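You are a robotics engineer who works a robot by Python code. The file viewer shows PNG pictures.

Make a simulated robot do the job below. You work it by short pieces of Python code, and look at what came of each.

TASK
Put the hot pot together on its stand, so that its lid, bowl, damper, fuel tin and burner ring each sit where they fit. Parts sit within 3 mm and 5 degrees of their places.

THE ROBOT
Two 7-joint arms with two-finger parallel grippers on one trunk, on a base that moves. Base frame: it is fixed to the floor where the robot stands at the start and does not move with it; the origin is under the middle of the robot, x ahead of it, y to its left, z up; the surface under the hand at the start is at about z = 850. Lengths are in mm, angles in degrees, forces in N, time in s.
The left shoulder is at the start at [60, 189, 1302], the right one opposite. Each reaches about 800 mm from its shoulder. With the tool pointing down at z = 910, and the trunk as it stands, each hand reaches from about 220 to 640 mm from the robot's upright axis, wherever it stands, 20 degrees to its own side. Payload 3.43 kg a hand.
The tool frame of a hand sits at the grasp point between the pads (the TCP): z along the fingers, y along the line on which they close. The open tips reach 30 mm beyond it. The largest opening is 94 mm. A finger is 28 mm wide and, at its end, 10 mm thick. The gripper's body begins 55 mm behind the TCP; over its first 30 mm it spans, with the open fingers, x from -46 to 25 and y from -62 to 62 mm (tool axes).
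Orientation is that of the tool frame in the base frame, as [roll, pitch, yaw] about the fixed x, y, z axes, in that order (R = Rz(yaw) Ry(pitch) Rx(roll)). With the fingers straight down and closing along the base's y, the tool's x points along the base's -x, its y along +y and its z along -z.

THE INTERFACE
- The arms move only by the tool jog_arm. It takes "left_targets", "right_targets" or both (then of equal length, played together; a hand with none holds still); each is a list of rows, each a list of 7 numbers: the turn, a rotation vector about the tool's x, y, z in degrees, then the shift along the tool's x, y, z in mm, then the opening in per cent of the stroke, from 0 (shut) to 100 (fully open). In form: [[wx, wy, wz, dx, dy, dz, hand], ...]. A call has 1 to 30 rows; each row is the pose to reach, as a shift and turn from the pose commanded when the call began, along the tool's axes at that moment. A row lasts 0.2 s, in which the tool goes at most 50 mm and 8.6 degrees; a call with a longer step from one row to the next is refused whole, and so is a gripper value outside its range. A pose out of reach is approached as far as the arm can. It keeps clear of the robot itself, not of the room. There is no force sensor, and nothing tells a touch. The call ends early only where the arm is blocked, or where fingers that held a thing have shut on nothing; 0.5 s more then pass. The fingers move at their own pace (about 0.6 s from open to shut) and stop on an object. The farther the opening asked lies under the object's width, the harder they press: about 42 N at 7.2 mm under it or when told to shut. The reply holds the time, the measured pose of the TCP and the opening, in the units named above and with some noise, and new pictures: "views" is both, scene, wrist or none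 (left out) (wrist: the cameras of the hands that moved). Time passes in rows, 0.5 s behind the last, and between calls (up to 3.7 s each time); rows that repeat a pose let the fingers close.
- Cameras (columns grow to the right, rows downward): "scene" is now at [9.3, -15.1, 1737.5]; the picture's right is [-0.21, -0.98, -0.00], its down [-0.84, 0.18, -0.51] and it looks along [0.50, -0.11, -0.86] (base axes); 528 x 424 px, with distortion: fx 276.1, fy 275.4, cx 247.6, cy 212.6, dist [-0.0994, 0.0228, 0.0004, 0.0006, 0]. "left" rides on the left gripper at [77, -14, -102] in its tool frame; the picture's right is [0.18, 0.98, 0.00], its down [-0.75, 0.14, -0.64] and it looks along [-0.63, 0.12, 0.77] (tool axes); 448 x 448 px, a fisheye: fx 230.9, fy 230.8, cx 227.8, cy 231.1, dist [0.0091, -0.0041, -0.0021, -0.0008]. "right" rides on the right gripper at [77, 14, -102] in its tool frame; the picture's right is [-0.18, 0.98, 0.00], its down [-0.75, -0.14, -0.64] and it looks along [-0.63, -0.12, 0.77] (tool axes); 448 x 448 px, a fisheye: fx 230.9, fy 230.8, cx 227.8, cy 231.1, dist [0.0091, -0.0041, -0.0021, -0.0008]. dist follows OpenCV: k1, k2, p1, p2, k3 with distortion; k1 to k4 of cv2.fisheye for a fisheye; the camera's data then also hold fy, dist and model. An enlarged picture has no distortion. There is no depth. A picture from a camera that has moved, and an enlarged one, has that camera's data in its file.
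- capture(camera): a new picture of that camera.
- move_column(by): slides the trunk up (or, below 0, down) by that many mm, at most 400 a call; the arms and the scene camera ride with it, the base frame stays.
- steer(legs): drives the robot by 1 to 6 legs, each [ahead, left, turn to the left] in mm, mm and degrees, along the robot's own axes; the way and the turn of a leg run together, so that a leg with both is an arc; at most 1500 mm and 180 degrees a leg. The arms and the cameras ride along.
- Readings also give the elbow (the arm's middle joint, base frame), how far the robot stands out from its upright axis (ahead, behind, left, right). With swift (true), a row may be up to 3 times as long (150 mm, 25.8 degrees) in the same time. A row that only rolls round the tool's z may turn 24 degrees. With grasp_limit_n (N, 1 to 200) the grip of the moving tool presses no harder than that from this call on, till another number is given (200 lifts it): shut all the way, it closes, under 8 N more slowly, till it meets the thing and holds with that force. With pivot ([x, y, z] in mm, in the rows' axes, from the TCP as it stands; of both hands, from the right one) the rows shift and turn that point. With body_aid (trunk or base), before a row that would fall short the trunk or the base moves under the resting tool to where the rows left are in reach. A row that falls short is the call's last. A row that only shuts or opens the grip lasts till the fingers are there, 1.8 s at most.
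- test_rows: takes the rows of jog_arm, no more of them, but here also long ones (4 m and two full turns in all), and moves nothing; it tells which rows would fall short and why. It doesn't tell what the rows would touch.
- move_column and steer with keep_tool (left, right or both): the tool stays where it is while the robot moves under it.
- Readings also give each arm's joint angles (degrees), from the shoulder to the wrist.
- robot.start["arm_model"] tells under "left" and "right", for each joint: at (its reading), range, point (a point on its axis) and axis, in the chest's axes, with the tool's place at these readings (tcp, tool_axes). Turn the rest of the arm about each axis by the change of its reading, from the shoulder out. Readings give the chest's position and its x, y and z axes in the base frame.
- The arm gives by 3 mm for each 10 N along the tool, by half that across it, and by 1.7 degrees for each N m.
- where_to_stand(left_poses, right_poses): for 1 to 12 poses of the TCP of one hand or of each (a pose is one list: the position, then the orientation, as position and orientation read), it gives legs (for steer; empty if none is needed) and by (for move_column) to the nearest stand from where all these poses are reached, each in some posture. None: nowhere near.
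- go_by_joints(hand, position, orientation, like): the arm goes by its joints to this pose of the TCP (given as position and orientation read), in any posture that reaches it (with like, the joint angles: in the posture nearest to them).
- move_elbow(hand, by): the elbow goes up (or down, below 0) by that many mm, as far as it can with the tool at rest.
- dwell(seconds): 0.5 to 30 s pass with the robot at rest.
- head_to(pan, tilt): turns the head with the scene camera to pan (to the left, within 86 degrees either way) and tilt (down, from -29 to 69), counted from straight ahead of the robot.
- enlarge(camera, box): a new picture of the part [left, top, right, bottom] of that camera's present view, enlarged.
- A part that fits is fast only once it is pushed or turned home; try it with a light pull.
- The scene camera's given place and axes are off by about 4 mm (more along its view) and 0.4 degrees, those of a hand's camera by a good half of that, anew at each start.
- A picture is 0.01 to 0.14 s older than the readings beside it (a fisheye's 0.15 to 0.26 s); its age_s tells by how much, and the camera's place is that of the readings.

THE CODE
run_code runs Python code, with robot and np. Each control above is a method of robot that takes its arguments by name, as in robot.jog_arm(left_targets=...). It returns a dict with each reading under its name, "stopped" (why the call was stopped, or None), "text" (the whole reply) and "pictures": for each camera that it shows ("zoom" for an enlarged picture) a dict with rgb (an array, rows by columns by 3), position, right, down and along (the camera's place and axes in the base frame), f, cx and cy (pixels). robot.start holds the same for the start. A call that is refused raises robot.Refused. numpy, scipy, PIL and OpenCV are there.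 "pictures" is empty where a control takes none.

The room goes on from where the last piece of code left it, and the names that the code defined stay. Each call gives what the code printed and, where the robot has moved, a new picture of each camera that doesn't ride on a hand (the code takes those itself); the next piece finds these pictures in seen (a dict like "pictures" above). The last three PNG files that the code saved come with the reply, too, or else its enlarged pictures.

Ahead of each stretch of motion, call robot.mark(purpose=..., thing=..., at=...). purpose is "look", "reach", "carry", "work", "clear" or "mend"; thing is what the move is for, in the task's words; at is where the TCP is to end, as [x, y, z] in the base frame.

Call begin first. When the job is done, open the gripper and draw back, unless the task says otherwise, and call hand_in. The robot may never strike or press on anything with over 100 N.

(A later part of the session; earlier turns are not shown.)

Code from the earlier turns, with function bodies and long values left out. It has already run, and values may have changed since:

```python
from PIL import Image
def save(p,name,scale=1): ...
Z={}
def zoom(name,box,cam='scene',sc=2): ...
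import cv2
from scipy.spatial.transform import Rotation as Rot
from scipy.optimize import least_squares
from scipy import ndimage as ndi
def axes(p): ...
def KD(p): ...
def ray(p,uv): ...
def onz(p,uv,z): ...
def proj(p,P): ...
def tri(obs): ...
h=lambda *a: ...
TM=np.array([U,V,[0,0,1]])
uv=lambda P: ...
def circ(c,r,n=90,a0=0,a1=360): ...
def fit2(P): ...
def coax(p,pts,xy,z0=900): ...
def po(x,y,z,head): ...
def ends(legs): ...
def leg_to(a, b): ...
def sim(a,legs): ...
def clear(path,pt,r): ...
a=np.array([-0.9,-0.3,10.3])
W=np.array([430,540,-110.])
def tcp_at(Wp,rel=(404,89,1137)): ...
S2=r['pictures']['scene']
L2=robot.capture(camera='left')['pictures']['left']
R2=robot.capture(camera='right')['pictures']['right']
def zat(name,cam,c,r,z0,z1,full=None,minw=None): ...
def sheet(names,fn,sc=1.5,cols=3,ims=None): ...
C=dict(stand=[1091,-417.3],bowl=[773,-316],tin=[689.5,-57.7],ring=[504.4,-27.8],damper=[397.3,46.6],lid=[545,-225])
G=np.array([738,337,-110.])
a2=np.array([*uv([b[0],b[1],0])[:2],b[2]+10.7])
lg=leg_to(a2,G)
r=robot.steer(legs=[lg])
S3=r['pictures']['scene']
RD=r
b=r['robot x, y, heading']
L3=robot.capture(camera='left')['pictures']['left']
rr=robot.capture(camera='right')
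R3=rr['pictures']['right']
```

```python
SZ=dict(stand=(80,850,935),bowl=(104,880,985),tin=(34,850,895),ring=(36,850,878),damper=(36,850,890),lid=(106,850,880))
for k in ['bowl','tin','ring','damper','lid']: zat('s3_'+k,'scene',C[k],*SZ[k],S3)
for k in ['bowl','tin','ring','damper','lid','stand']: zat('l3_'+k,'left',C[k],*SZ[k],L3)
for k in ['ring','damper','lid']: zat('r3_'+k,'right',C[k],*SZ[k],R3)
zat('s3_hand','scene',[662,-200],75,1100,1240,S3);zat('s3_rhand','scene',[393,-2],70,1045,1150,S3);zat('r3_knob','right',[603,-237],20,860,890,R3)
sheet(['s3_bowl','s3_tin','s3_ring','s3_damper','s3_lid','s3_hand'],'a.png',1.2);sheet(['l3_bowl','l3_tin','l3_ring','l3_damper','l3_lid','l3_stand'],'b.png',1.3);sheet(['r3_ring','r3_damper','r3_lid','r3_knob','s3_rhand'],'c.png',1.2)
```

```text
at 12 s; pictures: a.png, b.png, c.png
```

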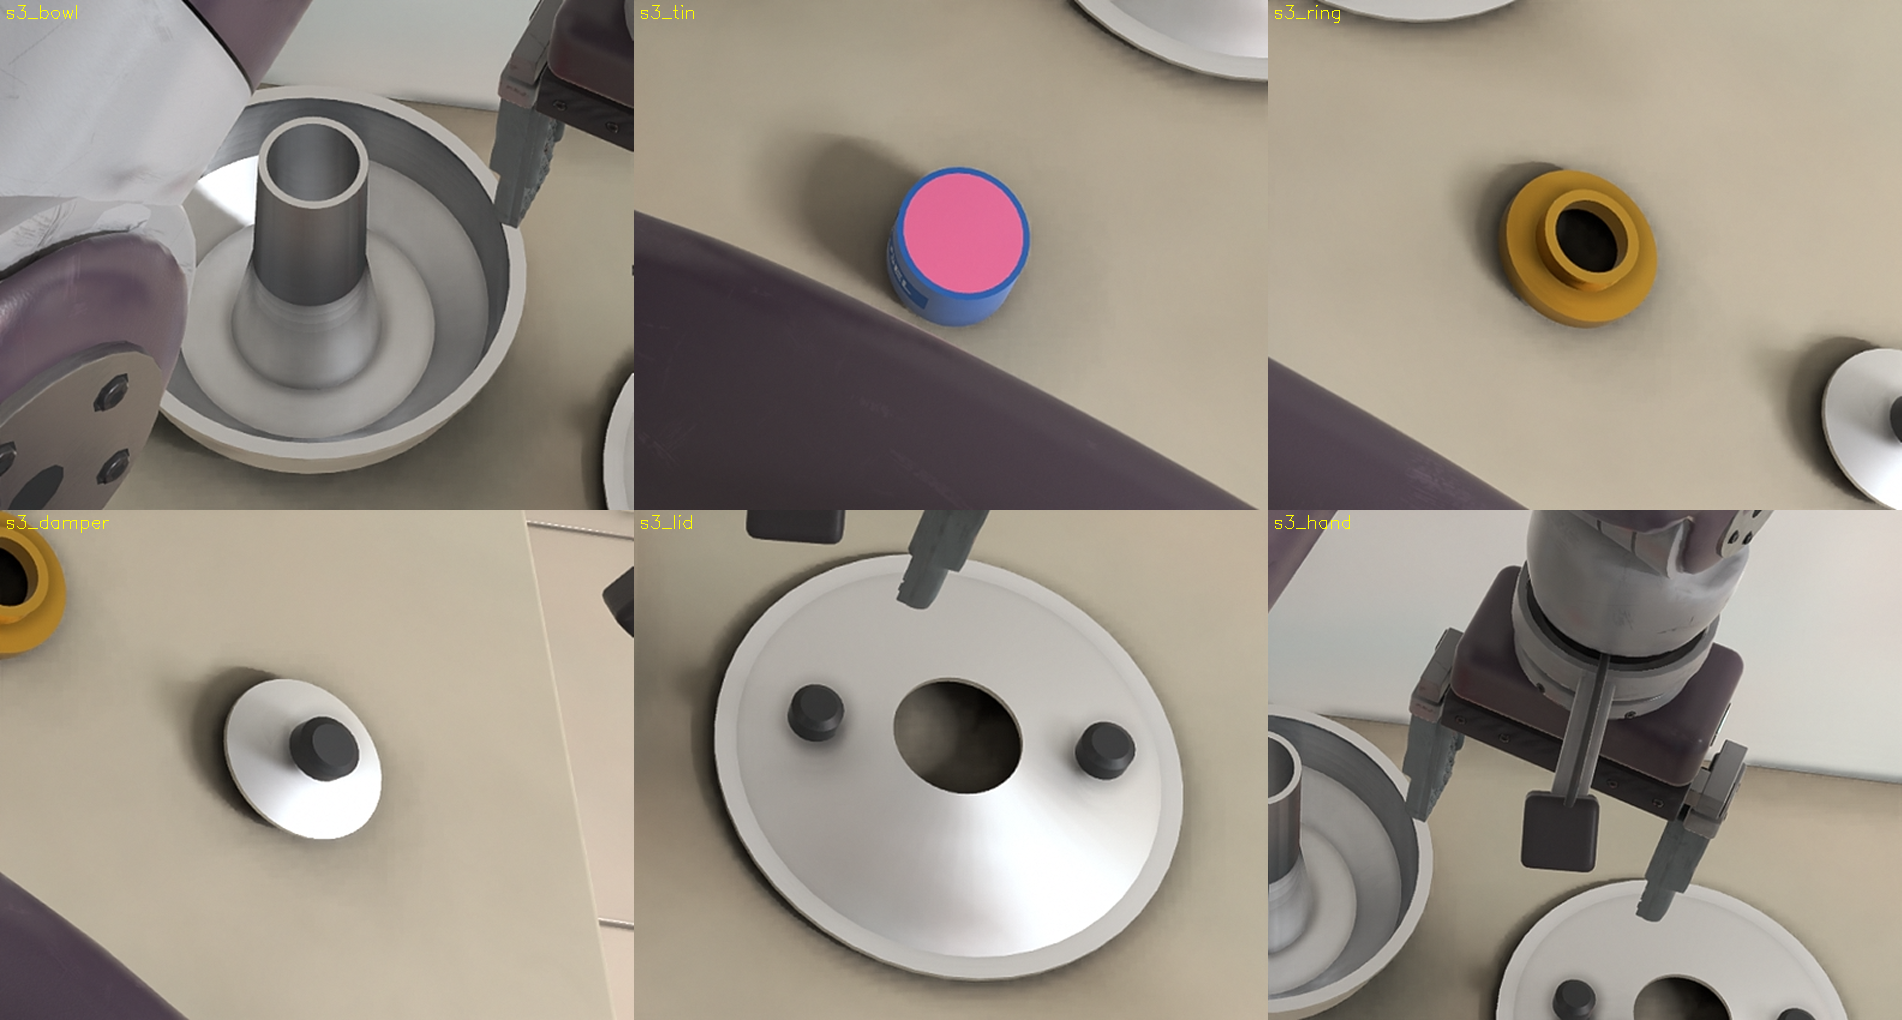

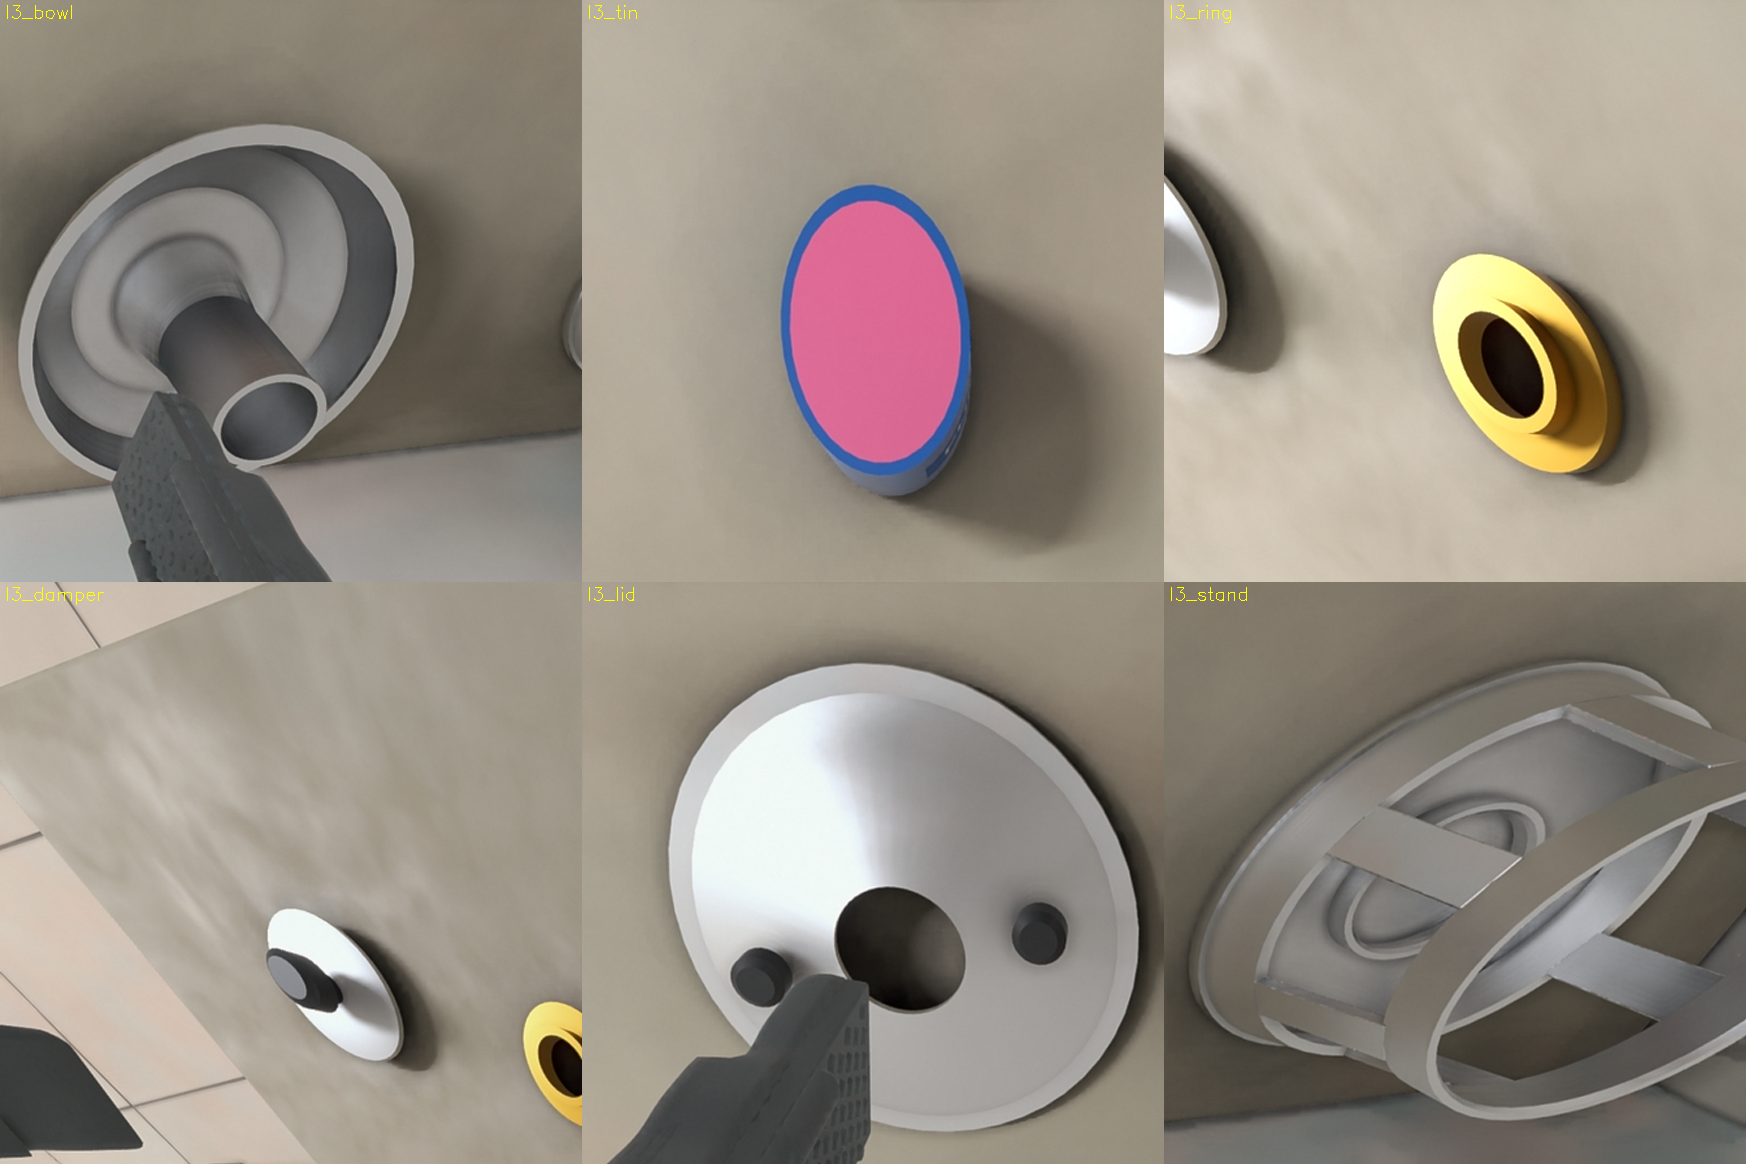

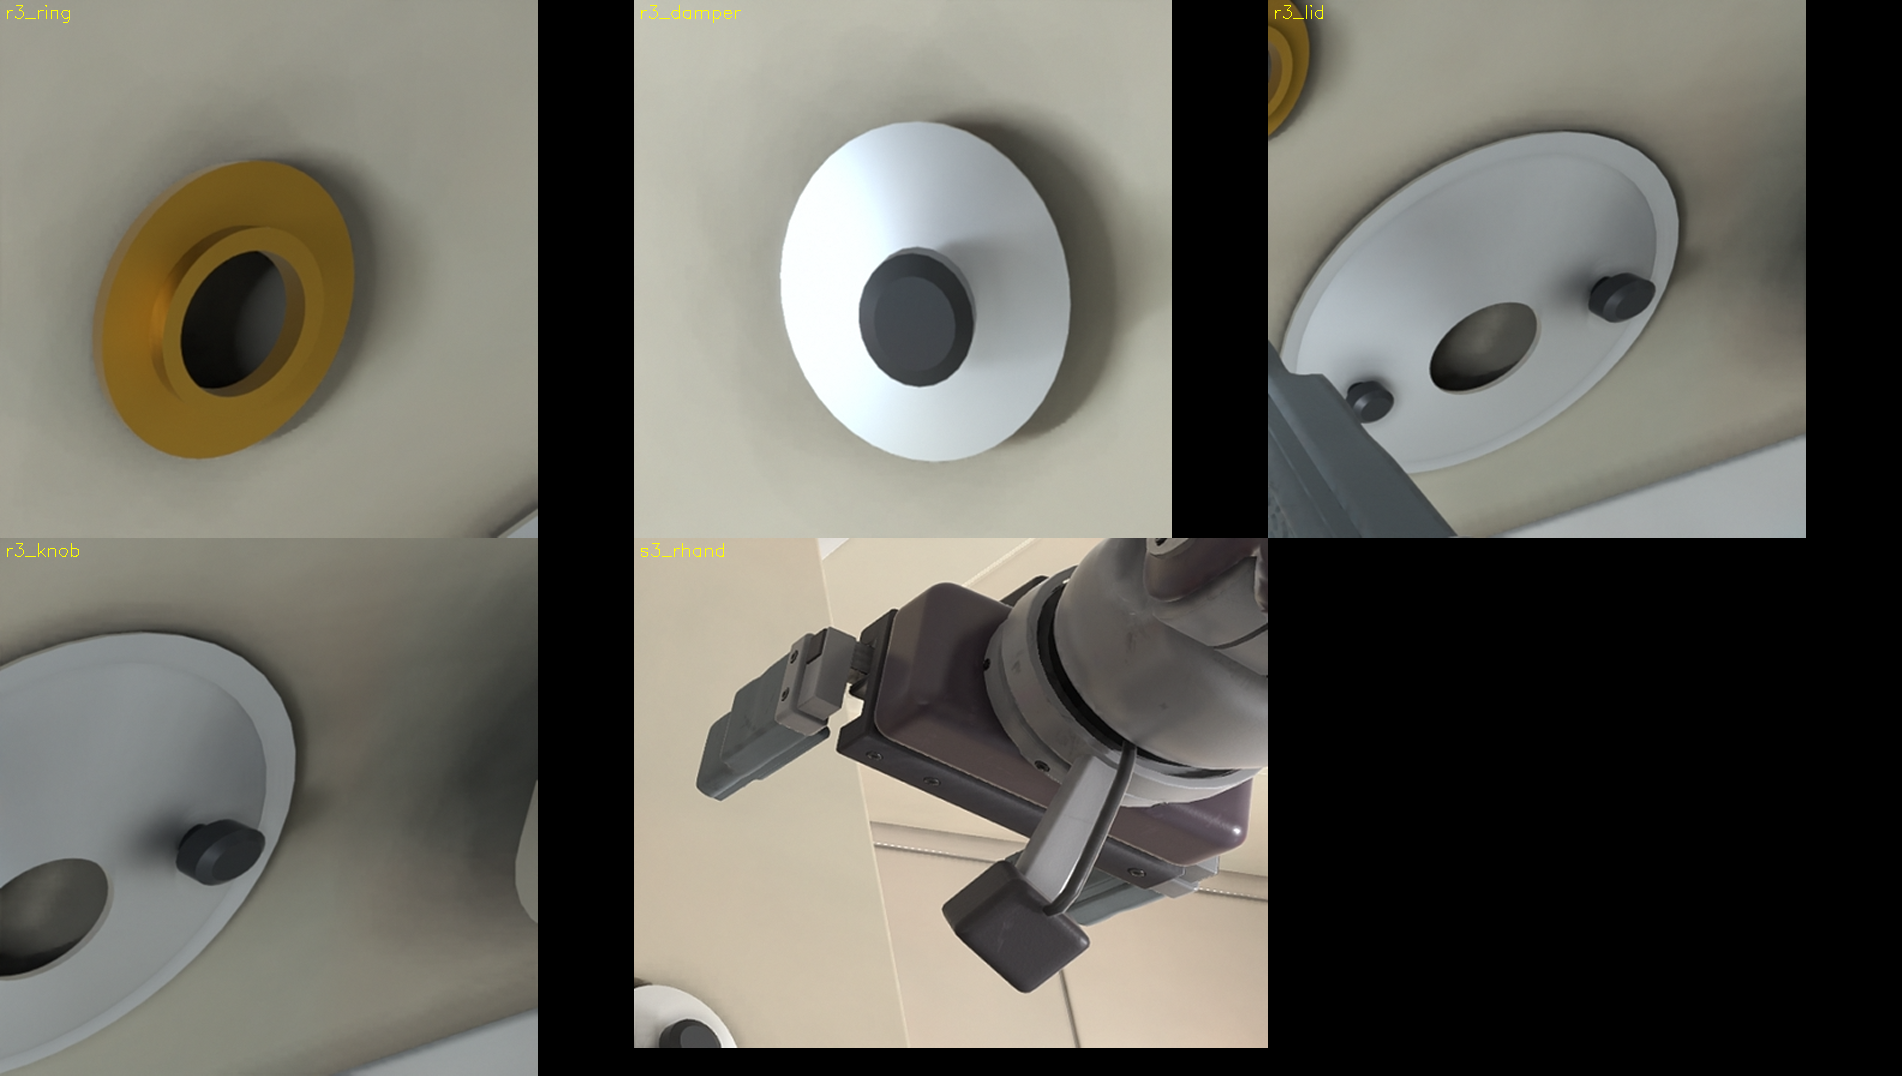

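```python
C['knob']=[604,-237.5];C['knob2']=[485,-212.5]
M=dict(tin_pink=('tin',891,22.8),tin_top=('tin',891,25.4),ring_in=('ring',875,14.1),ring_sh=('ring',861,29.6),damper_rim=('damper',862,30.3),
 lid_rim=('lid',856,100.6),lid_hole=('lid',876,27.1),bowl_in=('bowl',925,93.5),bowl_out=('bowl',925,101.1),chim_in=('bowl',1006,20.0),chim_out=('bowl',1006,23.9),
 stand_out=('stand',932,58.7),stand_in=('stand',932,54.3),ring_neck=('ring',875,18.4),damper_knob=('damper',886,11.2),knob=('knob',883,11.2),knob2=('knob2',883,11.2))
def prof(img,q,n,offs):
    P=q[:,None,:]+n[:,None,:]*offs[None,:,None]
    f=lambda P:np.stack([ndi.map_coordinates(img[...,k],[P[...,1],P[...,0]],order=1,mode='nearest') for k in range(3)],-1)
    return np.linalg.norm(f(P+n[:,None,:]*.7)-f(P-n[:,None,:]*.7),axis=-1)
def curve(p,c,r,n=140):
    q=proj(p,circ(c,r,n+1))[:-1];t=np.roll(q,-1,0)-np.roll(q,1,0);t/=np.linalg.norm(t,axis=1)[:,None];return q,np.c_[t[:,1],-t[:,0]]
def inside(p,q):
    H,Wd=p['rgb'].shape[:2];return (q[:,0]>3)&(q[:,0]<Wd-4)&(q[:,1]>3)&(q[:,1]<H-4)
def find(p,cs,rng=7,win=3.,mask=None,thr=4,tol=.9):
    # cs: list of (centre xyz, r); one common shift, then each refined
    img=cv2.GaussianBlur(np.asarray(p['rgb']).astype(np.float32),(0,0),.9)
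    gx=cv2.Sobel(img,-1,1,0)/8;gy=cv2.Sobel(img,-1,0,1)/8;best=(-1,)
    st=max(rng/14,.2)
    for dx in np.arange(-rng,rng+.01,st):
        for dy in np.arange(-rng,rng+.01,st):
            s=0
            for c,r in cs:
                q,n=curve(p,np.array(c)+[dx,dy,0],r,70);ok=inside(p,q)
                if mask is not None: ok&=mask(q)
                i=np.round(q[ok]).astype(int)
                s+=np.sqrt(np.minimum(np.linalg.norm(gx[i[:,1],i[:,0]]*n[ok,:1]+gy[i[:,1],i[:,0]]*n[ok,1:],axis=1),25)).sum()
            if s>best[0]:best=(s,dx,dy)
    out=[]
    for c,r in cs:
        x=np.array([c[0]+best[1],c[1]+best[2],r]);x0=x.copy()
        for w in (win,2.,1.6):
            q,n=curve(p,[x[0],x[1],c[2]],x[2]);ok=inside(p,q)
            if mask is not None: ok&=mask(q)
            q,n=q[ok],n[ok];offs=np.arange(-w,w+.01,.1);g=prof(img,q,n,offs);k=g.argmax(1)
            ok=(k>0)&(k<len(offs)-1)&(g.max(1)>thr);pts=(q+n*offs[k][:,None])[ok]
            if len(pts)<8: break
            s=least_squares(lambda y:np.r_[cres(p,pts,[y[0],y[1],c[2]],y[2]),(y-x0)*.1],x,loss='cauchy',f_scale=.4);x=s.x
        if len(pts)>=8: pts=pts[np.abs(s.fun[:-3])<tol]
        out.append((pts,x))
    return out
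def cres(p,pts,c,r,nrm=None):
    # signed pixel distance of pts from the picture of a circle
    c=np.array(c,float);nrm=np.array([0,0,1.]) if nrm is None else nrm
    d=ray(p,pts);o=np.array(p['position'],float);X=o+d*(((c-o)@nrm)/(d@nrm))[:,None];e=X-c;e/=np.linalg.norm(e,axis=1)[:,None]
    q=proj(p,c+e*r);t=proj(p,c+e*r+np.cross(nrm,e)*.1)-q;t/=np.linalg.norm(t,axis=1)[:,None]
    return (pts-q)[:,0]*t[:,1]-(pts-q)[:,1]*t[:,0]
OBS={}
def observe(name,keys,rng=7,**kw):
    p=cal(Z[name]);res=find(p,[([*C[M[k][0]],M[k][1]],M[k][2]) for k in keys],rng,**kw)
    for k,(pts,x) in zip(keys,res):
        OBS[name,k]=pts;print(name,k,len(pts),x-[*C[M[k][0]],0])
def over(name,sc=1.2):
    im=np.ascontiguousarray(cv2.resize(np.asarray(Z[name]['rgb']),None,fx=sc,fy=sc,interpolation=cv2.INTER_CUBIC));j=0
    for (n,k),pts in OBS.items():
        if n==name:
            for q in pts: cv2.circle(im,tuple(int(round(x)) for x in ((q+.5)*sc-.5)),1,[(255,0,0),(0,255,0),(0,255,255),(255,0,255),(255,255,0),(0,0,255)][j%6],-1)
            j+=1
    return im
CAL={k:np.zeros(6) for k in ['scene','left','right']}
def cal(p,x=None):
    x=CAL[p['cam']] if x is None else x
    A=axes(p);u,_,vt=np.linalg.svd(A);A=u@vt;q=dict(p);q['position']=np.array(p['position'],float)+x[:3]@A
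    A2=Rot.from_rotvec(np.radians(x[3:6])).as_matrix().T@A;q['right'],q['down'],q['along']=A2;return q
T=['tin_pink'];Rg=['ring_in','ring_sh','ring_neck'];D=['damper_rim'];Ld=['lid_rim','lid_hole'];B=['bowl_in','bowl_out'];Ch=['chim_in','chim_out'];St=['stand_out','stand_in']
jobs=[('tin',T),('l2_tin',T),('s3_tin',T),('l3_tin',T+['tin_top']),('damper',Rg),('s2_rd',Rg),('l2_ring',Rg),('s3_ring',Rg),('l3_ring',Rg),('r3_ring',Rg),
('damper',D),('s2_rd',D),('l2_damper',D),('r2_damper',D),('s3_damper',D),('l3_damper',D),('r3_damper',D),('lid',Ld),('l2_lid',Ld),('s3_lid',Ld),('l3_lid',Ld),('r3_lid',Ld),
('bowl',B),('bowl',Ch),('s2_bowl',B),('s2_bowl',Ch),('s3_bowl',B),('s3_bowl',Ch),('l3_bowl',B),('l3_bowl',Ch),('stand',St),('s2_stand',St),('l3_stand',St)]
for n,k in jobs: observe(n,k,10)
ns=list(dict.fromkeys(n for n,k in jobs))
sheet(ns[:12],'a.png',cols=4,ims=[over(n,1) for n in ns[:12]]);sheet(ns[12:],'b.png',cols=4,ims=[over(n,1) for n in ns[12:]])
```

```text
tin tin_pink 140 [-0.31  0.06 22.88]
l2_tin tin_pink 140 [-2.71 -4.43 22.75]
s3_tin tin_pink 140 [-5.57 -2.42 22.84]
l3_tin tin_pink 140 [-3.91 -2.05 22.78]
l3_tin tin_top 137 [-3.88 -2.12 25.23]
damper ring_in 140 [ 0.03  0.04 14.04]
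damper ring_sh 139 [ 0.41  0.06 29.69]
damper ring_neck 139 [-0.01  0.04 18.22]
s2_rd ring_in 140 [-0.4  -5.29 14.03]
s2_rd ring_sh 140 [-0.35 -5.64 29.67]
s2_rd ring_neck 137 [-0.37 -5.22 18.21]
l2_ring ring_in 138 [-0.85 -3.45 13.94]
l2_ring ring_sh 140 [-0.59 -3.85 29.41]
l2_ring ring_neck 62 [-0.96 -3.27 17.91]
s3_ring ring_in 140 [-3.61 -2.01 14.01]
s3_ring ring_sh 140 [-3.79 -2.16 29.61]
s3_ring ring_neck 135 [-3.57 -1.95 18.2 ]
l3_ring ring_in 140 [-1.53 -1.38 13.91]
l3_ring ring_sh 140 [-1.94 -1.2  29.59]
l3_ring ring_neck 84 [-1.36 -1.47 18.06]
r3_ring ring_in 134 [-2.61 -2.14 14.1 ]
r3_ring ring_sh 140 [-2.51 -2.33 29.77]
r3_ring ring_neck 93 [-2.65 -2.09 18.25]
damper damper_rim 129 [ 0.22  0.33 30.03]
s2_rd damper_rim 117 [-0.51 -5.15 29.96]
l2_damper damper_rim 140 [ 0.33 -3.82 29.62]
r2_damper damper_rim 117 [ 1.04 -8.53 30.11]
s3_damper damper_rim 117 [-3.5  -1.79 29.89]
l3_damper damper_rim 126 [-1.18 -0.48 29.74]
r3_damper damper_rim 140 [-3.   -1.5  30.07]
lid lid_rim 110 [ -0.06   0.43 100.28]
lid lid_hole 105 [-1.28  0.92 26.21]
l2_lid lid_rim 76 [ -2.12  -3.66 100.33]
l2_lid lid_hole 77 [-1.79 -3.1  27.15]
s3_lid lid_rim 129 [ -4.63  -1.99 100.11]
s3_lid lid_hole 134 [-4.75 -2.   27.13]
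l3_lid lid_rim 127 [ -4.46  -0.58 100.2 ]
l3_lid lid_hole 115 [-4.44 -0.46 27.11]
r3_lid lid_rim 107 [ -3.9   -2.91 101.41]
r3_lid lid_hole 114 [-3.1  -3.37 27.28]
bowl bowl_in 115 [-0.48 -0.37 92.47]
bowl bowl_out 112 [ -0.44  -0.34 100.15]
bowl chim_in 140 [ 0.71 -1.26 19.96]
bowl chim_out 128 [ 0.69 -1.25 23.61]
s2_bowl bowl_in 60 [ 4.53 -3.17 92.71]
s2_bowl bowl_out 59 [  4.71  -3.23 100.24]
s2_bowl chim_in 140 [ 4.5  -4.52 20.01]
s2_bowl chim_out 132 [ 4.44 -4.45 23.67]
s3_bowl bowl_in 93 [ 2.86 -1.1  92.64]
s3_bowl bowl_out 85 [  2.79  -1.   100.23]
s3_bowl chim_in 140 [ 2.34 -2.07 20.01]
s3_bowl chim_out 134 [ 2.36 -2.1  23.64]
l3_bowl bowl_in 111 [ 0.12 -0.9  91.22]
l3_bowl bowl_out 112 [ 0.06 -0.84 98.85]
l3_bowl chim_in 140 [ 0.19 -0.74 19.64]
l3_bowl chim_out 107 [ 0.15 -0.71 23.25]
stand stand_out 128 [ 0.   -0.38 58.8 ]
stand stand_in 113 [-3.43  1.19 55.02]
s2_stand stand_out 128 [  0.28 -10.13  59.09]
s2_stand stand_in 100 [-1.05 -7.86 54.82]
l3_stand stand_out 83 [-3.93 -6.13 59.51]
l3_stand stand_in 74 [-6.81 -5.1  54.11]
at 12 s; pictures: none, as the robot has not moved
```

```python
def station(n):
    if n in('stand','bowl','tin','lid','damper','other'):return 0
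    return 2 if n[1:3]=='2_' else 3
def shot(n): return (Z[n]['cam'],)+tuple(np.round(Z[n]['position'],1))
def moved(p,x,piv):
    Rm=Rot.from_rotvec(np.radians(x[3:])).as_matrix();q=dict(p);q['position']=piv+Rm@(p['position']-piv)+x[:3]
    for k in('right','down','along'):q[k]=Rm@p[k]
    return q
PIV={0:np.array([0,0,0.]),2:np.array([520,444,0.])}
from scipy.sparse import lil_matrix
def bundle(skip=(),sub=6,verbose=True,extra=None):
    global SH,STO
    ob=[(n,k,p[::sub]) for (n,k),p in OBS.items() if len(p)>20 and (n,k) not in skip]
    ks=sorted({k for n,k,p in ob});os_=sorted({M[k][0] for k in ks});sh=sorted({shot(n) for n,k,p in ob})
    idx={};x0=[];sg=[]
    def add(key,v,s): idx[key]=slice(len(x0),len(x0)+len(v));x0.extend(v);sg.extend(s)
    for o in os_: add(('o',o),C[o],[100,100])
    for k in ks: add(('k',k),M[k][1:],[100,100])
    add(('c','scene'),[0]*6,[3,3,5,.3,.3,.3])
    for c in('left','right'): add(('c',c),[0]*6,[1.6,1.6,2.5,.17,.17,.17])
    for s in(0,2): add(('s',s),[0]*6,[5,5,.3,.03,.03,.4])
    for s in sh: add(('h',s),[0]*6,[.25,.25,.25,.05,.05,.05])
    x0=np.array(x0,float);sg=np.array(sg,float)
    def cam(x,n):
        p=cal(Z[n],x[idx['c',Z[n]['cam']]]);p=moved(p,x[idx['h',shot(n)]],p['position'])
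        return moved(p,x[idx['s',station(n)]],PIV[station(n)]) if station(n)!=3 else p
    def parts(x):
        cs={n:cam(x,n) for n in {o[0] for o in ob}}
        return [cres(cs[n],p,[*x[idx['o',M[k][0]]],x[idx['k',k]][0]],x[idx['k',k]][1]) for n,k,p in ob]
    f=lambda x:np.r_[np.concatenate(parts(x))/.8,(x-x0)/sg]
    N=sum(len(o[2]) for o in ob);Sp=lil_matrix((N+len(x0),len(x0)));i=0
    for n,k,p in ob:
        for key in[('o',M[k][0]),('k',k),('c',Z[n]['cam']),('h',shot(n)),('s',station(n))]:
            if key in idx: Sp[i:i+len(p),idx[key]]=1
        i+=len(p)
    for j in range(len(x0)):Sp[N+j,j]=1
    from scipy.optimize._numdiff import approx_derivative
    x=x0.copy()
    for it in range(6):
        r=f(x);J=approx_derivative(f,x,method='2-point',abs_step=1e-4,sparsity=Sp.tocsr()).toarray();w=np.ones(len(r));w[:N]=1/np.sqrt(1+(r[:N]/(1.5 if it>1 else 50))**2)
        Hh=(J*w[:,None]).T@(J*w[:,None]);x-=np.linalg.solve(Hh,(J*w[:,None]).T@(r*w))
    sd=np.sqrt(np.diag(np.linalg.inv(Hh)))
    for o in os_: C[o]=x[idx['o',o]].copy()
    for k in ks: M[k]=(M[k][0],*x[idx['k',k]])
    for c in CAL: CAL[c]=x[idx['c',c]].copy()
    SH={s:x[idx['h',s]] for s in sh};STO={s:x[idx['s',s]] for s in(0,2)}
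    if verbose:
        for key,s in idx.items():
            if key[0]!='h' or verbose>1: print(key[1] if key[0]!='h' else (key[1][0],int(key[1][1]),int(key[1][3])),x[s],'+-',sd[s])
        print('bad',[(n,k,round(float(np.sqrt(np.mean(e**2))),2)) for (n,k,p),e in zip(ob,parts(x)) if np.sqrt(np.mean(e**2))>.7])
def full(n):
    p=cal(Z[n]);p=moved(p,SH.get(shot(n),np.zeros(6)),p['position'])
    return moved(p,STO[station(n)],PIV[station(n)]) if station(n)!=3 else p
for k in[('stand','stand_in'),('s2_stand','stand_in'),('l3_stand','stand_in'),('lid','lid_hole'),('l2_ring','ring_neck')]: OBS.pop(k)
bundle(verbose=2)
ns=['stand','s2_stand','l3_stand','r2_damper','l3_lid','r3_lid'];sheet(ns,'a.png',cols=3,ims=[over(n,1) for n in ns])
```

```text
bowl [ 774.15 -319.25] +- [1.45 1.8 ]
damper [395.51  45.08] +- [1.48 1.34]
lid [ 540.86 -224.74] +- [1.2  1.51]
ring [501.74 -29.32] +- [1.21 1.25]
stand [1080.06 -416.71] +- [2.58 2.32]
tin [684.27 -59.49] +- [1.17 1.26]
bowl_in [920.66  92.74] +- [2.18 0.43]
bowl_out [920.71 100.45] +- [2.18 0.46]
chim_in [1003.1    19.98] +- [1.91 0.1 ]
chim_out [1003.08   23.65] +- [1.91 0.12]
damper_rim [864.99  29.68] +- [2.34 0.14]
lid_hole [879.8   26.94] +- [2.3  0.13]
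lid_rim [860.07  99.49] +- [2.37 0.45]
ring_in [877.13  13.95] +- [2.29 0.07]
ring_neck [877.08  18.11] +- [2.3  0.09]
ring_sh [863.98  29.43] +- [2.34 0.14]
stand_out [937.98  58.24] +- [2.2  0.28]
tin_pink [894.38  22.68] +- [2.24 0.11]
tin_top [893.88  25.15] +- [2.28 0.13]
scene [-3.13  1.43  3.8   0.06  0.27  0.01] +- [1.53 1.27 2.8  0.05 0.07 0.1 ]
left [-0.99  1.79 -0.96  0.09  0.08 -0.13] +- [1.16 1.09 1.63 0.06 0.08 0.09]
right [-0.01 -1.19  0.42  0.    0.03  0.02] +- [1.32 1.12 1.67 0.09 0.09 0.09]
0 [-0.69  0.45 -0.07 -0.   -0.   -0.02] +- [2.63 2.08 0.28 0.03 0.03 0.07]
2 [-0.42  2.03  0.39 -0.02  0.   -0.08] +- [1.49 1.36 0.25 0.03 0.03 0.05]
('left', 409, 1238) [-0.06 -0.16  0.48 -0.04  0.01 -0.04] +- [0.24 0.24 0.23 0.04 0.04 0.04]
('left', 688, 1240) [ 0.03  0.15 -0.44  0.05 -0.01  0.05] +- [0.24 0.24 0.23 0.04 0.04 0.04]
('right', 169, 1181) [ 0.09  0.18 -0.15  0.07  0.01  0.04] +- [0.24 0.24 0.24 0.04 0.05 0.05]
('right', 444, 1181) [-0.07 -0.16  0.13 -0.07 -0.01 -0.04] +- [0.24 0.24 0.24 0.04 0.04 0.05]
('scene', 9, 1737) [-0.    0.   -0.05 -0.01 -0.01 -0.  ] +- [0.25 0.25 0.24 0.04 0.04 0.05]
('scene', 544, 1739) [-0.03 -0.01 -0.06  0.01  0.01  0.03] +- [0.24 0.24 0.24 0.03 0.04 0.04]
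('scene', 817, 1739) [ 0.05  0.01  0.1  -0.   -0.01 -0.04] +- [0.24 0.24 0.23 0.03 0.04 0.04]
bad [('r3_lid', 'lid_rim', 1.15)]
at 12 s; pictures: a.png
```

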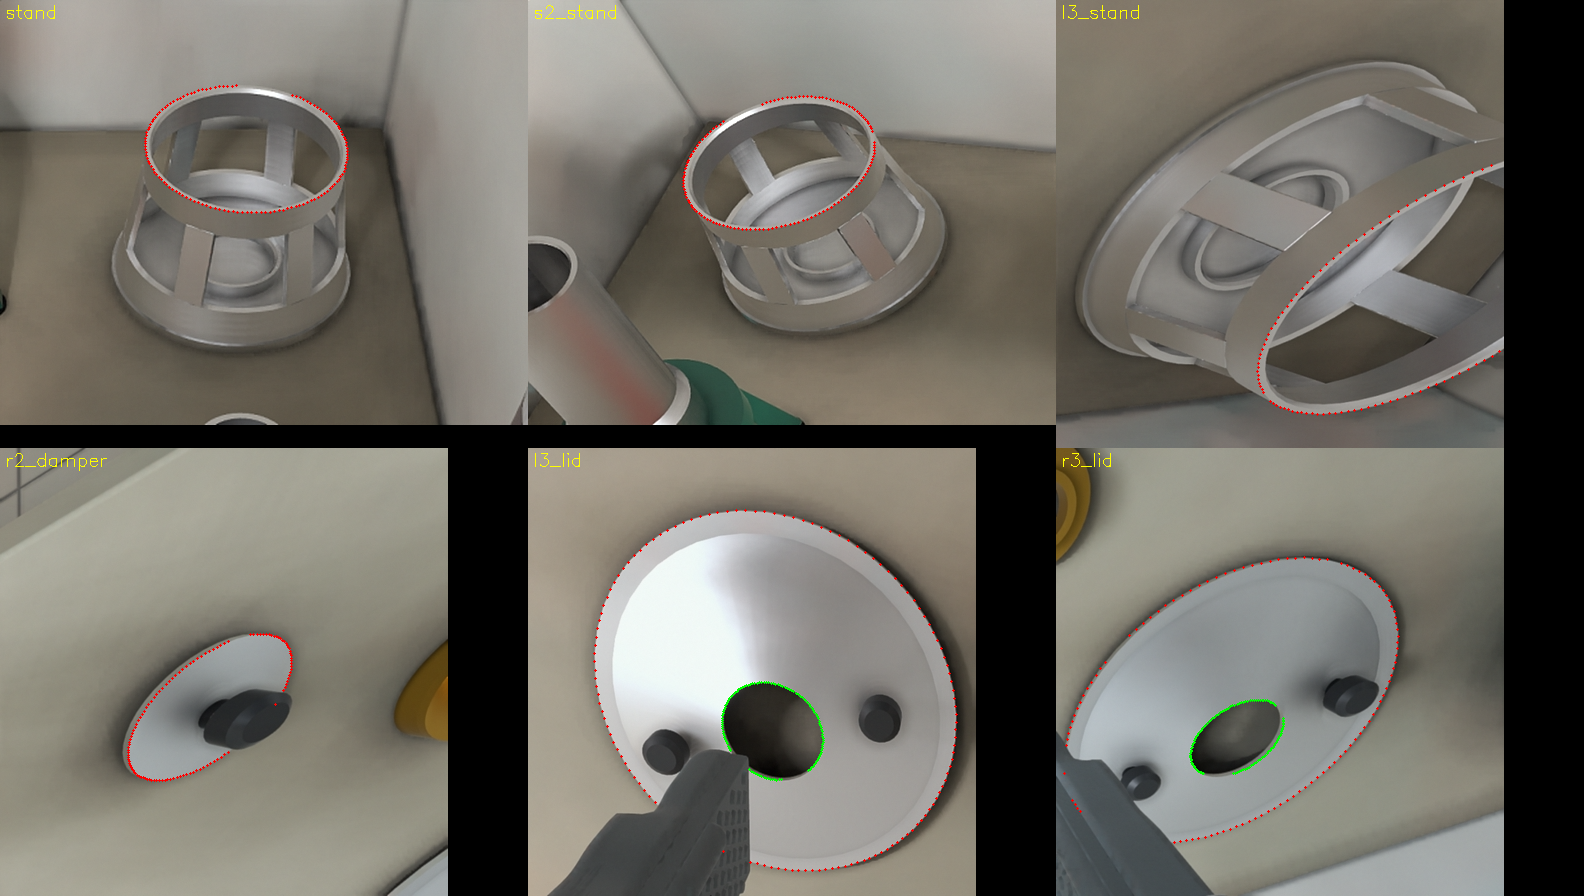

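```python
zoom('f1',[120,150,190,220],'left');zoom('f2',[275,175,345,245],'left')
for n in('f1','f2'):Z[n]['cam']='left'
def pose(rd,hand='left'): return np.array(rd[hand+'_position'],float),Rot.from_euler('xyz',rd[hand+'_orientation'],degrees=True).as_matrix()
p0,R0_=pose(RD)
ims=[]
for n,s in(('f1',-1),('f2',1)):
    im=np.ascontiguousarray(cv2.resize(np.clip(Z[n]['rgb']*1.7,0,255).astype(np.uint8),None,fx=2,fy=2,interpolation=cv2.INTER_CUBIC))
    for x in(-14,0,14):
        for z in(30,20,10,0):
            q=proj(cal(Z[n]),p0+R0_@[x,s*47,z])[0];cv2.circle(im,tuple(int(round(v)) for v in (q+.5)*2-.5),2,(255,0,0),-1)
    ims.append(im)
sheet(['f1','f2'],'a.png',ims=ims)
import os;os.remove('f1.png');os.remove('f2.png')
print(R0_.T@(Z['f1']['position']-p0),(axes(Z['f1'])@R0_).round(4).tolist())
print('tin base',coax(full('tin'),h([494,302],[510,321],[535,332],[558,335],[585,329],[610,313],[624,288]),C['tin']))
print('ring base',coax(full('damper'),h([535,256],[560,288],[595,307],[630,312],[670,303],[710,277],[733,240]),C['ring']))
print('stand base',coax(full('stand'),h([224,520],[245,590],[310,650],[390,683],[470,694],[560,681],[640,645],[690,590],[701,545],[237,470]),C['stand']))
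print('seat top',coax(full('stand'),h([430,570],[470,574],[510,566],[545,545],[559,515],[548,490]),C['stand']))
print('press top',tri([(full('other'),h(519,70)),(S2,h(116,319))]))
print('edge',uv(onz(full('stand'),h([768,258],[825,580],[880,845],[100,262]),852)),uv([*C['stand'],0]))
```

```text
f1 5.37 times; it has an f, cx and cy of its own (448, 448, 3) 1239.9 652.8 499.7 [-0.22 -0.6  -0.77]
f2 5.39 times; it has an f, cx and cy of its own (448, 448, 3) 1245.7 -259.0 352.1 [-0.22 -0.6  -0.77]
[  75.56  -13.88 -102.67] [[0.1816, 0.9834, 0.0], [-0.7542, 0.1392, -0.6416], [-0.631, 0.1165, 0.7669]]
tin base (array([854.05,  25.61]), np.float64(0.201322294182944))
ring base (array([852.21,  29.22]), np.float64(0.19771321358653182))
stand base (array([857.71,  72.47]), np.float64(0.7951740104958702))
seat top (array([864.59,  28.3 ]), np.float64(0.8086729091663933))
press top (array([1097.34, -191.61, 1136.4 ]), [1.7, 1.7])
edge [[1277.34 -321.15  852.  ]
 [1121.13 -318.73  852.  ]
 [1005.19 -319.29  852.  ]
 [1279.87 -105.9   852.  ]] [1138.65 -208.94    0.  ]
at 12 s; pictures: a.png
```

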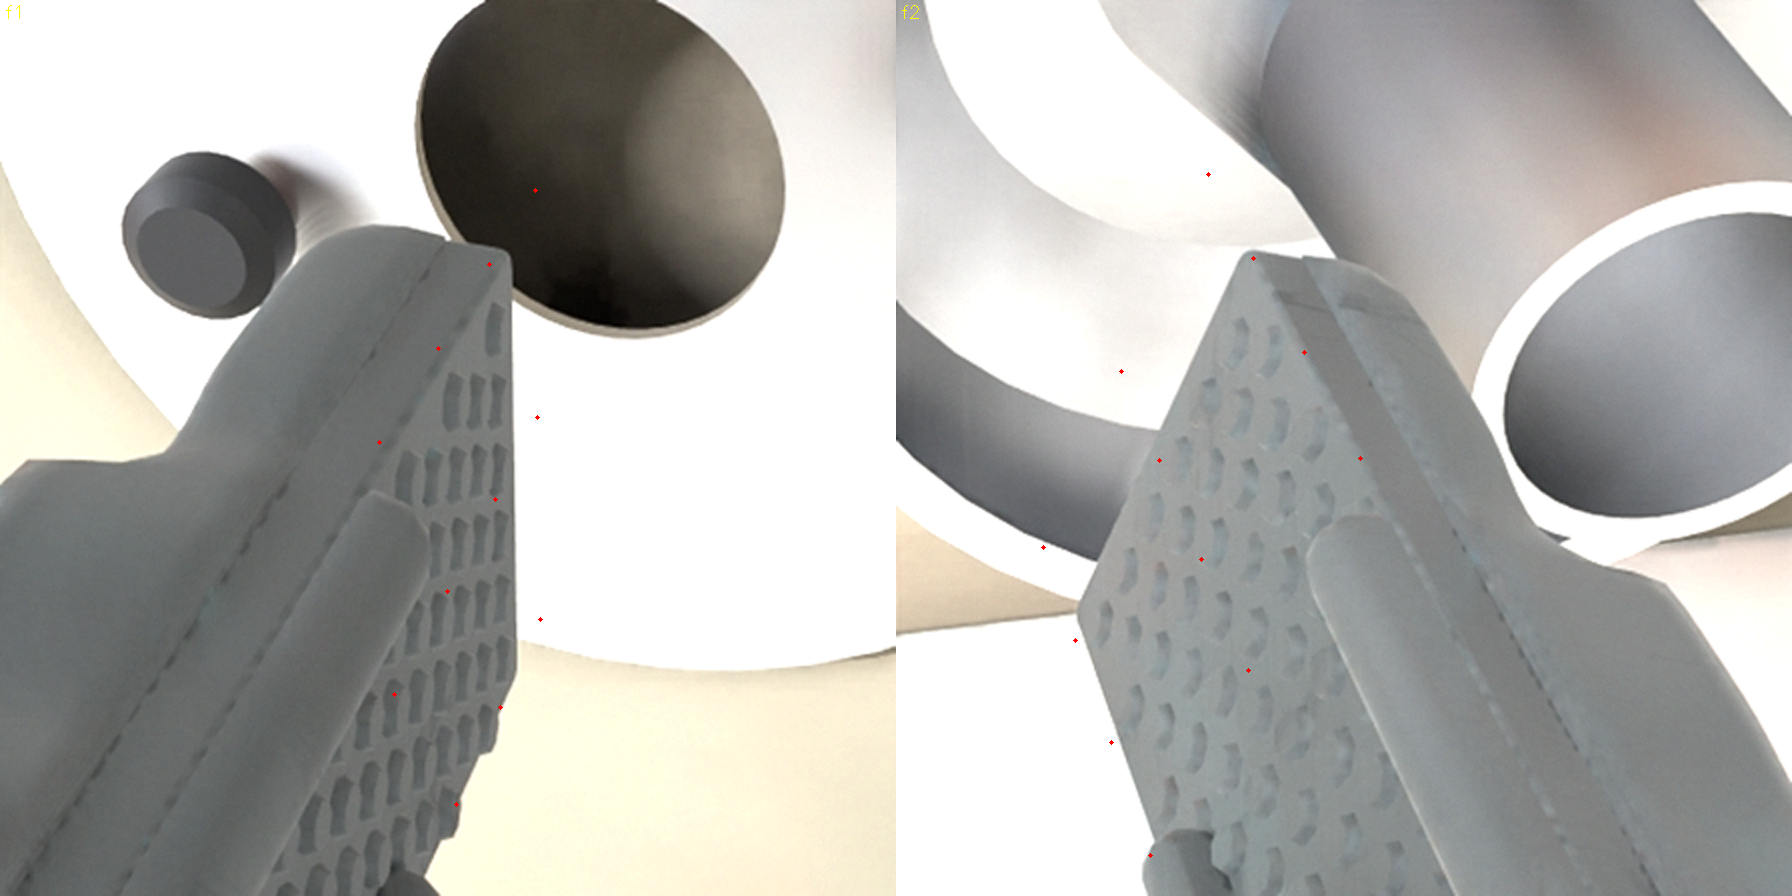

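```python
AT=np.array([[0.1816,0.9834,0.0],[-0.7542,0.1392,-0.6416],[-0.631,0.1165,0.7669]])
def intool(n,docal=True):
    q=dict(Z[n]);q['position']=np.array([76.8,-14.2,-102.]);q['right'],q['down'],q['along']=AT;return cal(q) if docal else q
def ony(p,pts,y):
    d=ray(p,pts);o=p['position'];return o+d*((y-o[1])/d[:,1])[:,None]
for dc in(False,True):
    print(intool('f1',dc)['position'])
    print(ony(intool('f1',dc),h([511,250],[517,682],[430,535],[383,470],[30,460]),-47))
    print(ony(intool('f2',dc),h([353,247],[182,610],[412,555],[490,500],[255,830]),47))
for a_,b_ in(([511,250],[353,247]),([517,682],[182,610])):
    d1=ray(intool('f1'),h(a_))[0];d2=ray(intool('f2'),h(b_))[0];d1/=d1[2];d2/=d2[2];t=94/(d2[1]-d1[1]);print(d1*t,d2*t)
zat('s3_f1','scene',(p0+R0_@[0,-50,0])[:2],20,1105,1190,S3);zat('s3_f2','scene',(p0+R0_@[0,50,0])[:2],20,1105,1190,S3)
ims=[]
for n,s in(('s3_f1',-1),('s3_f2',1)):
    im=np.ascontiguousarray(cv2.resize(Z[n]['rgb'],None,fx=1.7,fy=1.7,interpolation=cv2.INTER_CUBIC))
    for x,y in((14,47),(14,57),(-14,47)):
        for z in(30,20,10,0,-20,-40):
            q=proj(cal(Z[n]),p0+R0_@[x,s*y,z])[0];cv2.circle(im,tuple(int(round(v)) for v in (q+.5)*1.7-.5),2,(255,0,0),-1)
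    ims.append(im)
sheet(['f1','f2'],'a.png',ims=ims)
```

```text
[  76.8  -14.2 -102. ]
[[ 14.01 -47.    28.83]
 [-13.84 -47.    27.98]
 [  6.13 -47.    11.22]
 [ 13.69 -47.     4.16]
 [ 33.03 -47.   -31.18]]
[[ 16.38  47.    22.61]
 [-10.32  47.    23.03]
 [ 10.07  47.     1.77]
 [ 16.47  47.    -2.23]
 [-10.71  47.     2.94]]
[  75.87  -15.04 -103.89]
[[ 14.63 -47.    24.  ]
 [-12.77 -47.    23.49]
 [  6.84 -47.     6.91]
 [ 14.25 -47.    -0.05]
 [ 33.14 -47.   -34.68]]
[[ 15.03  47.    22.41]
 [-11.9   47.    22.73]
 [  8.65  47.     1.26]
 [ 15.11  47.    -2.77]
 [-12.3   47.     2.39]]
[-60.73 -31.7  126.83] [-61.09  62.3  126.83]
[-88.29 -31.84 126.87] [-87.95  62.16 126.87]
at 12 s; pictures: a.png
```

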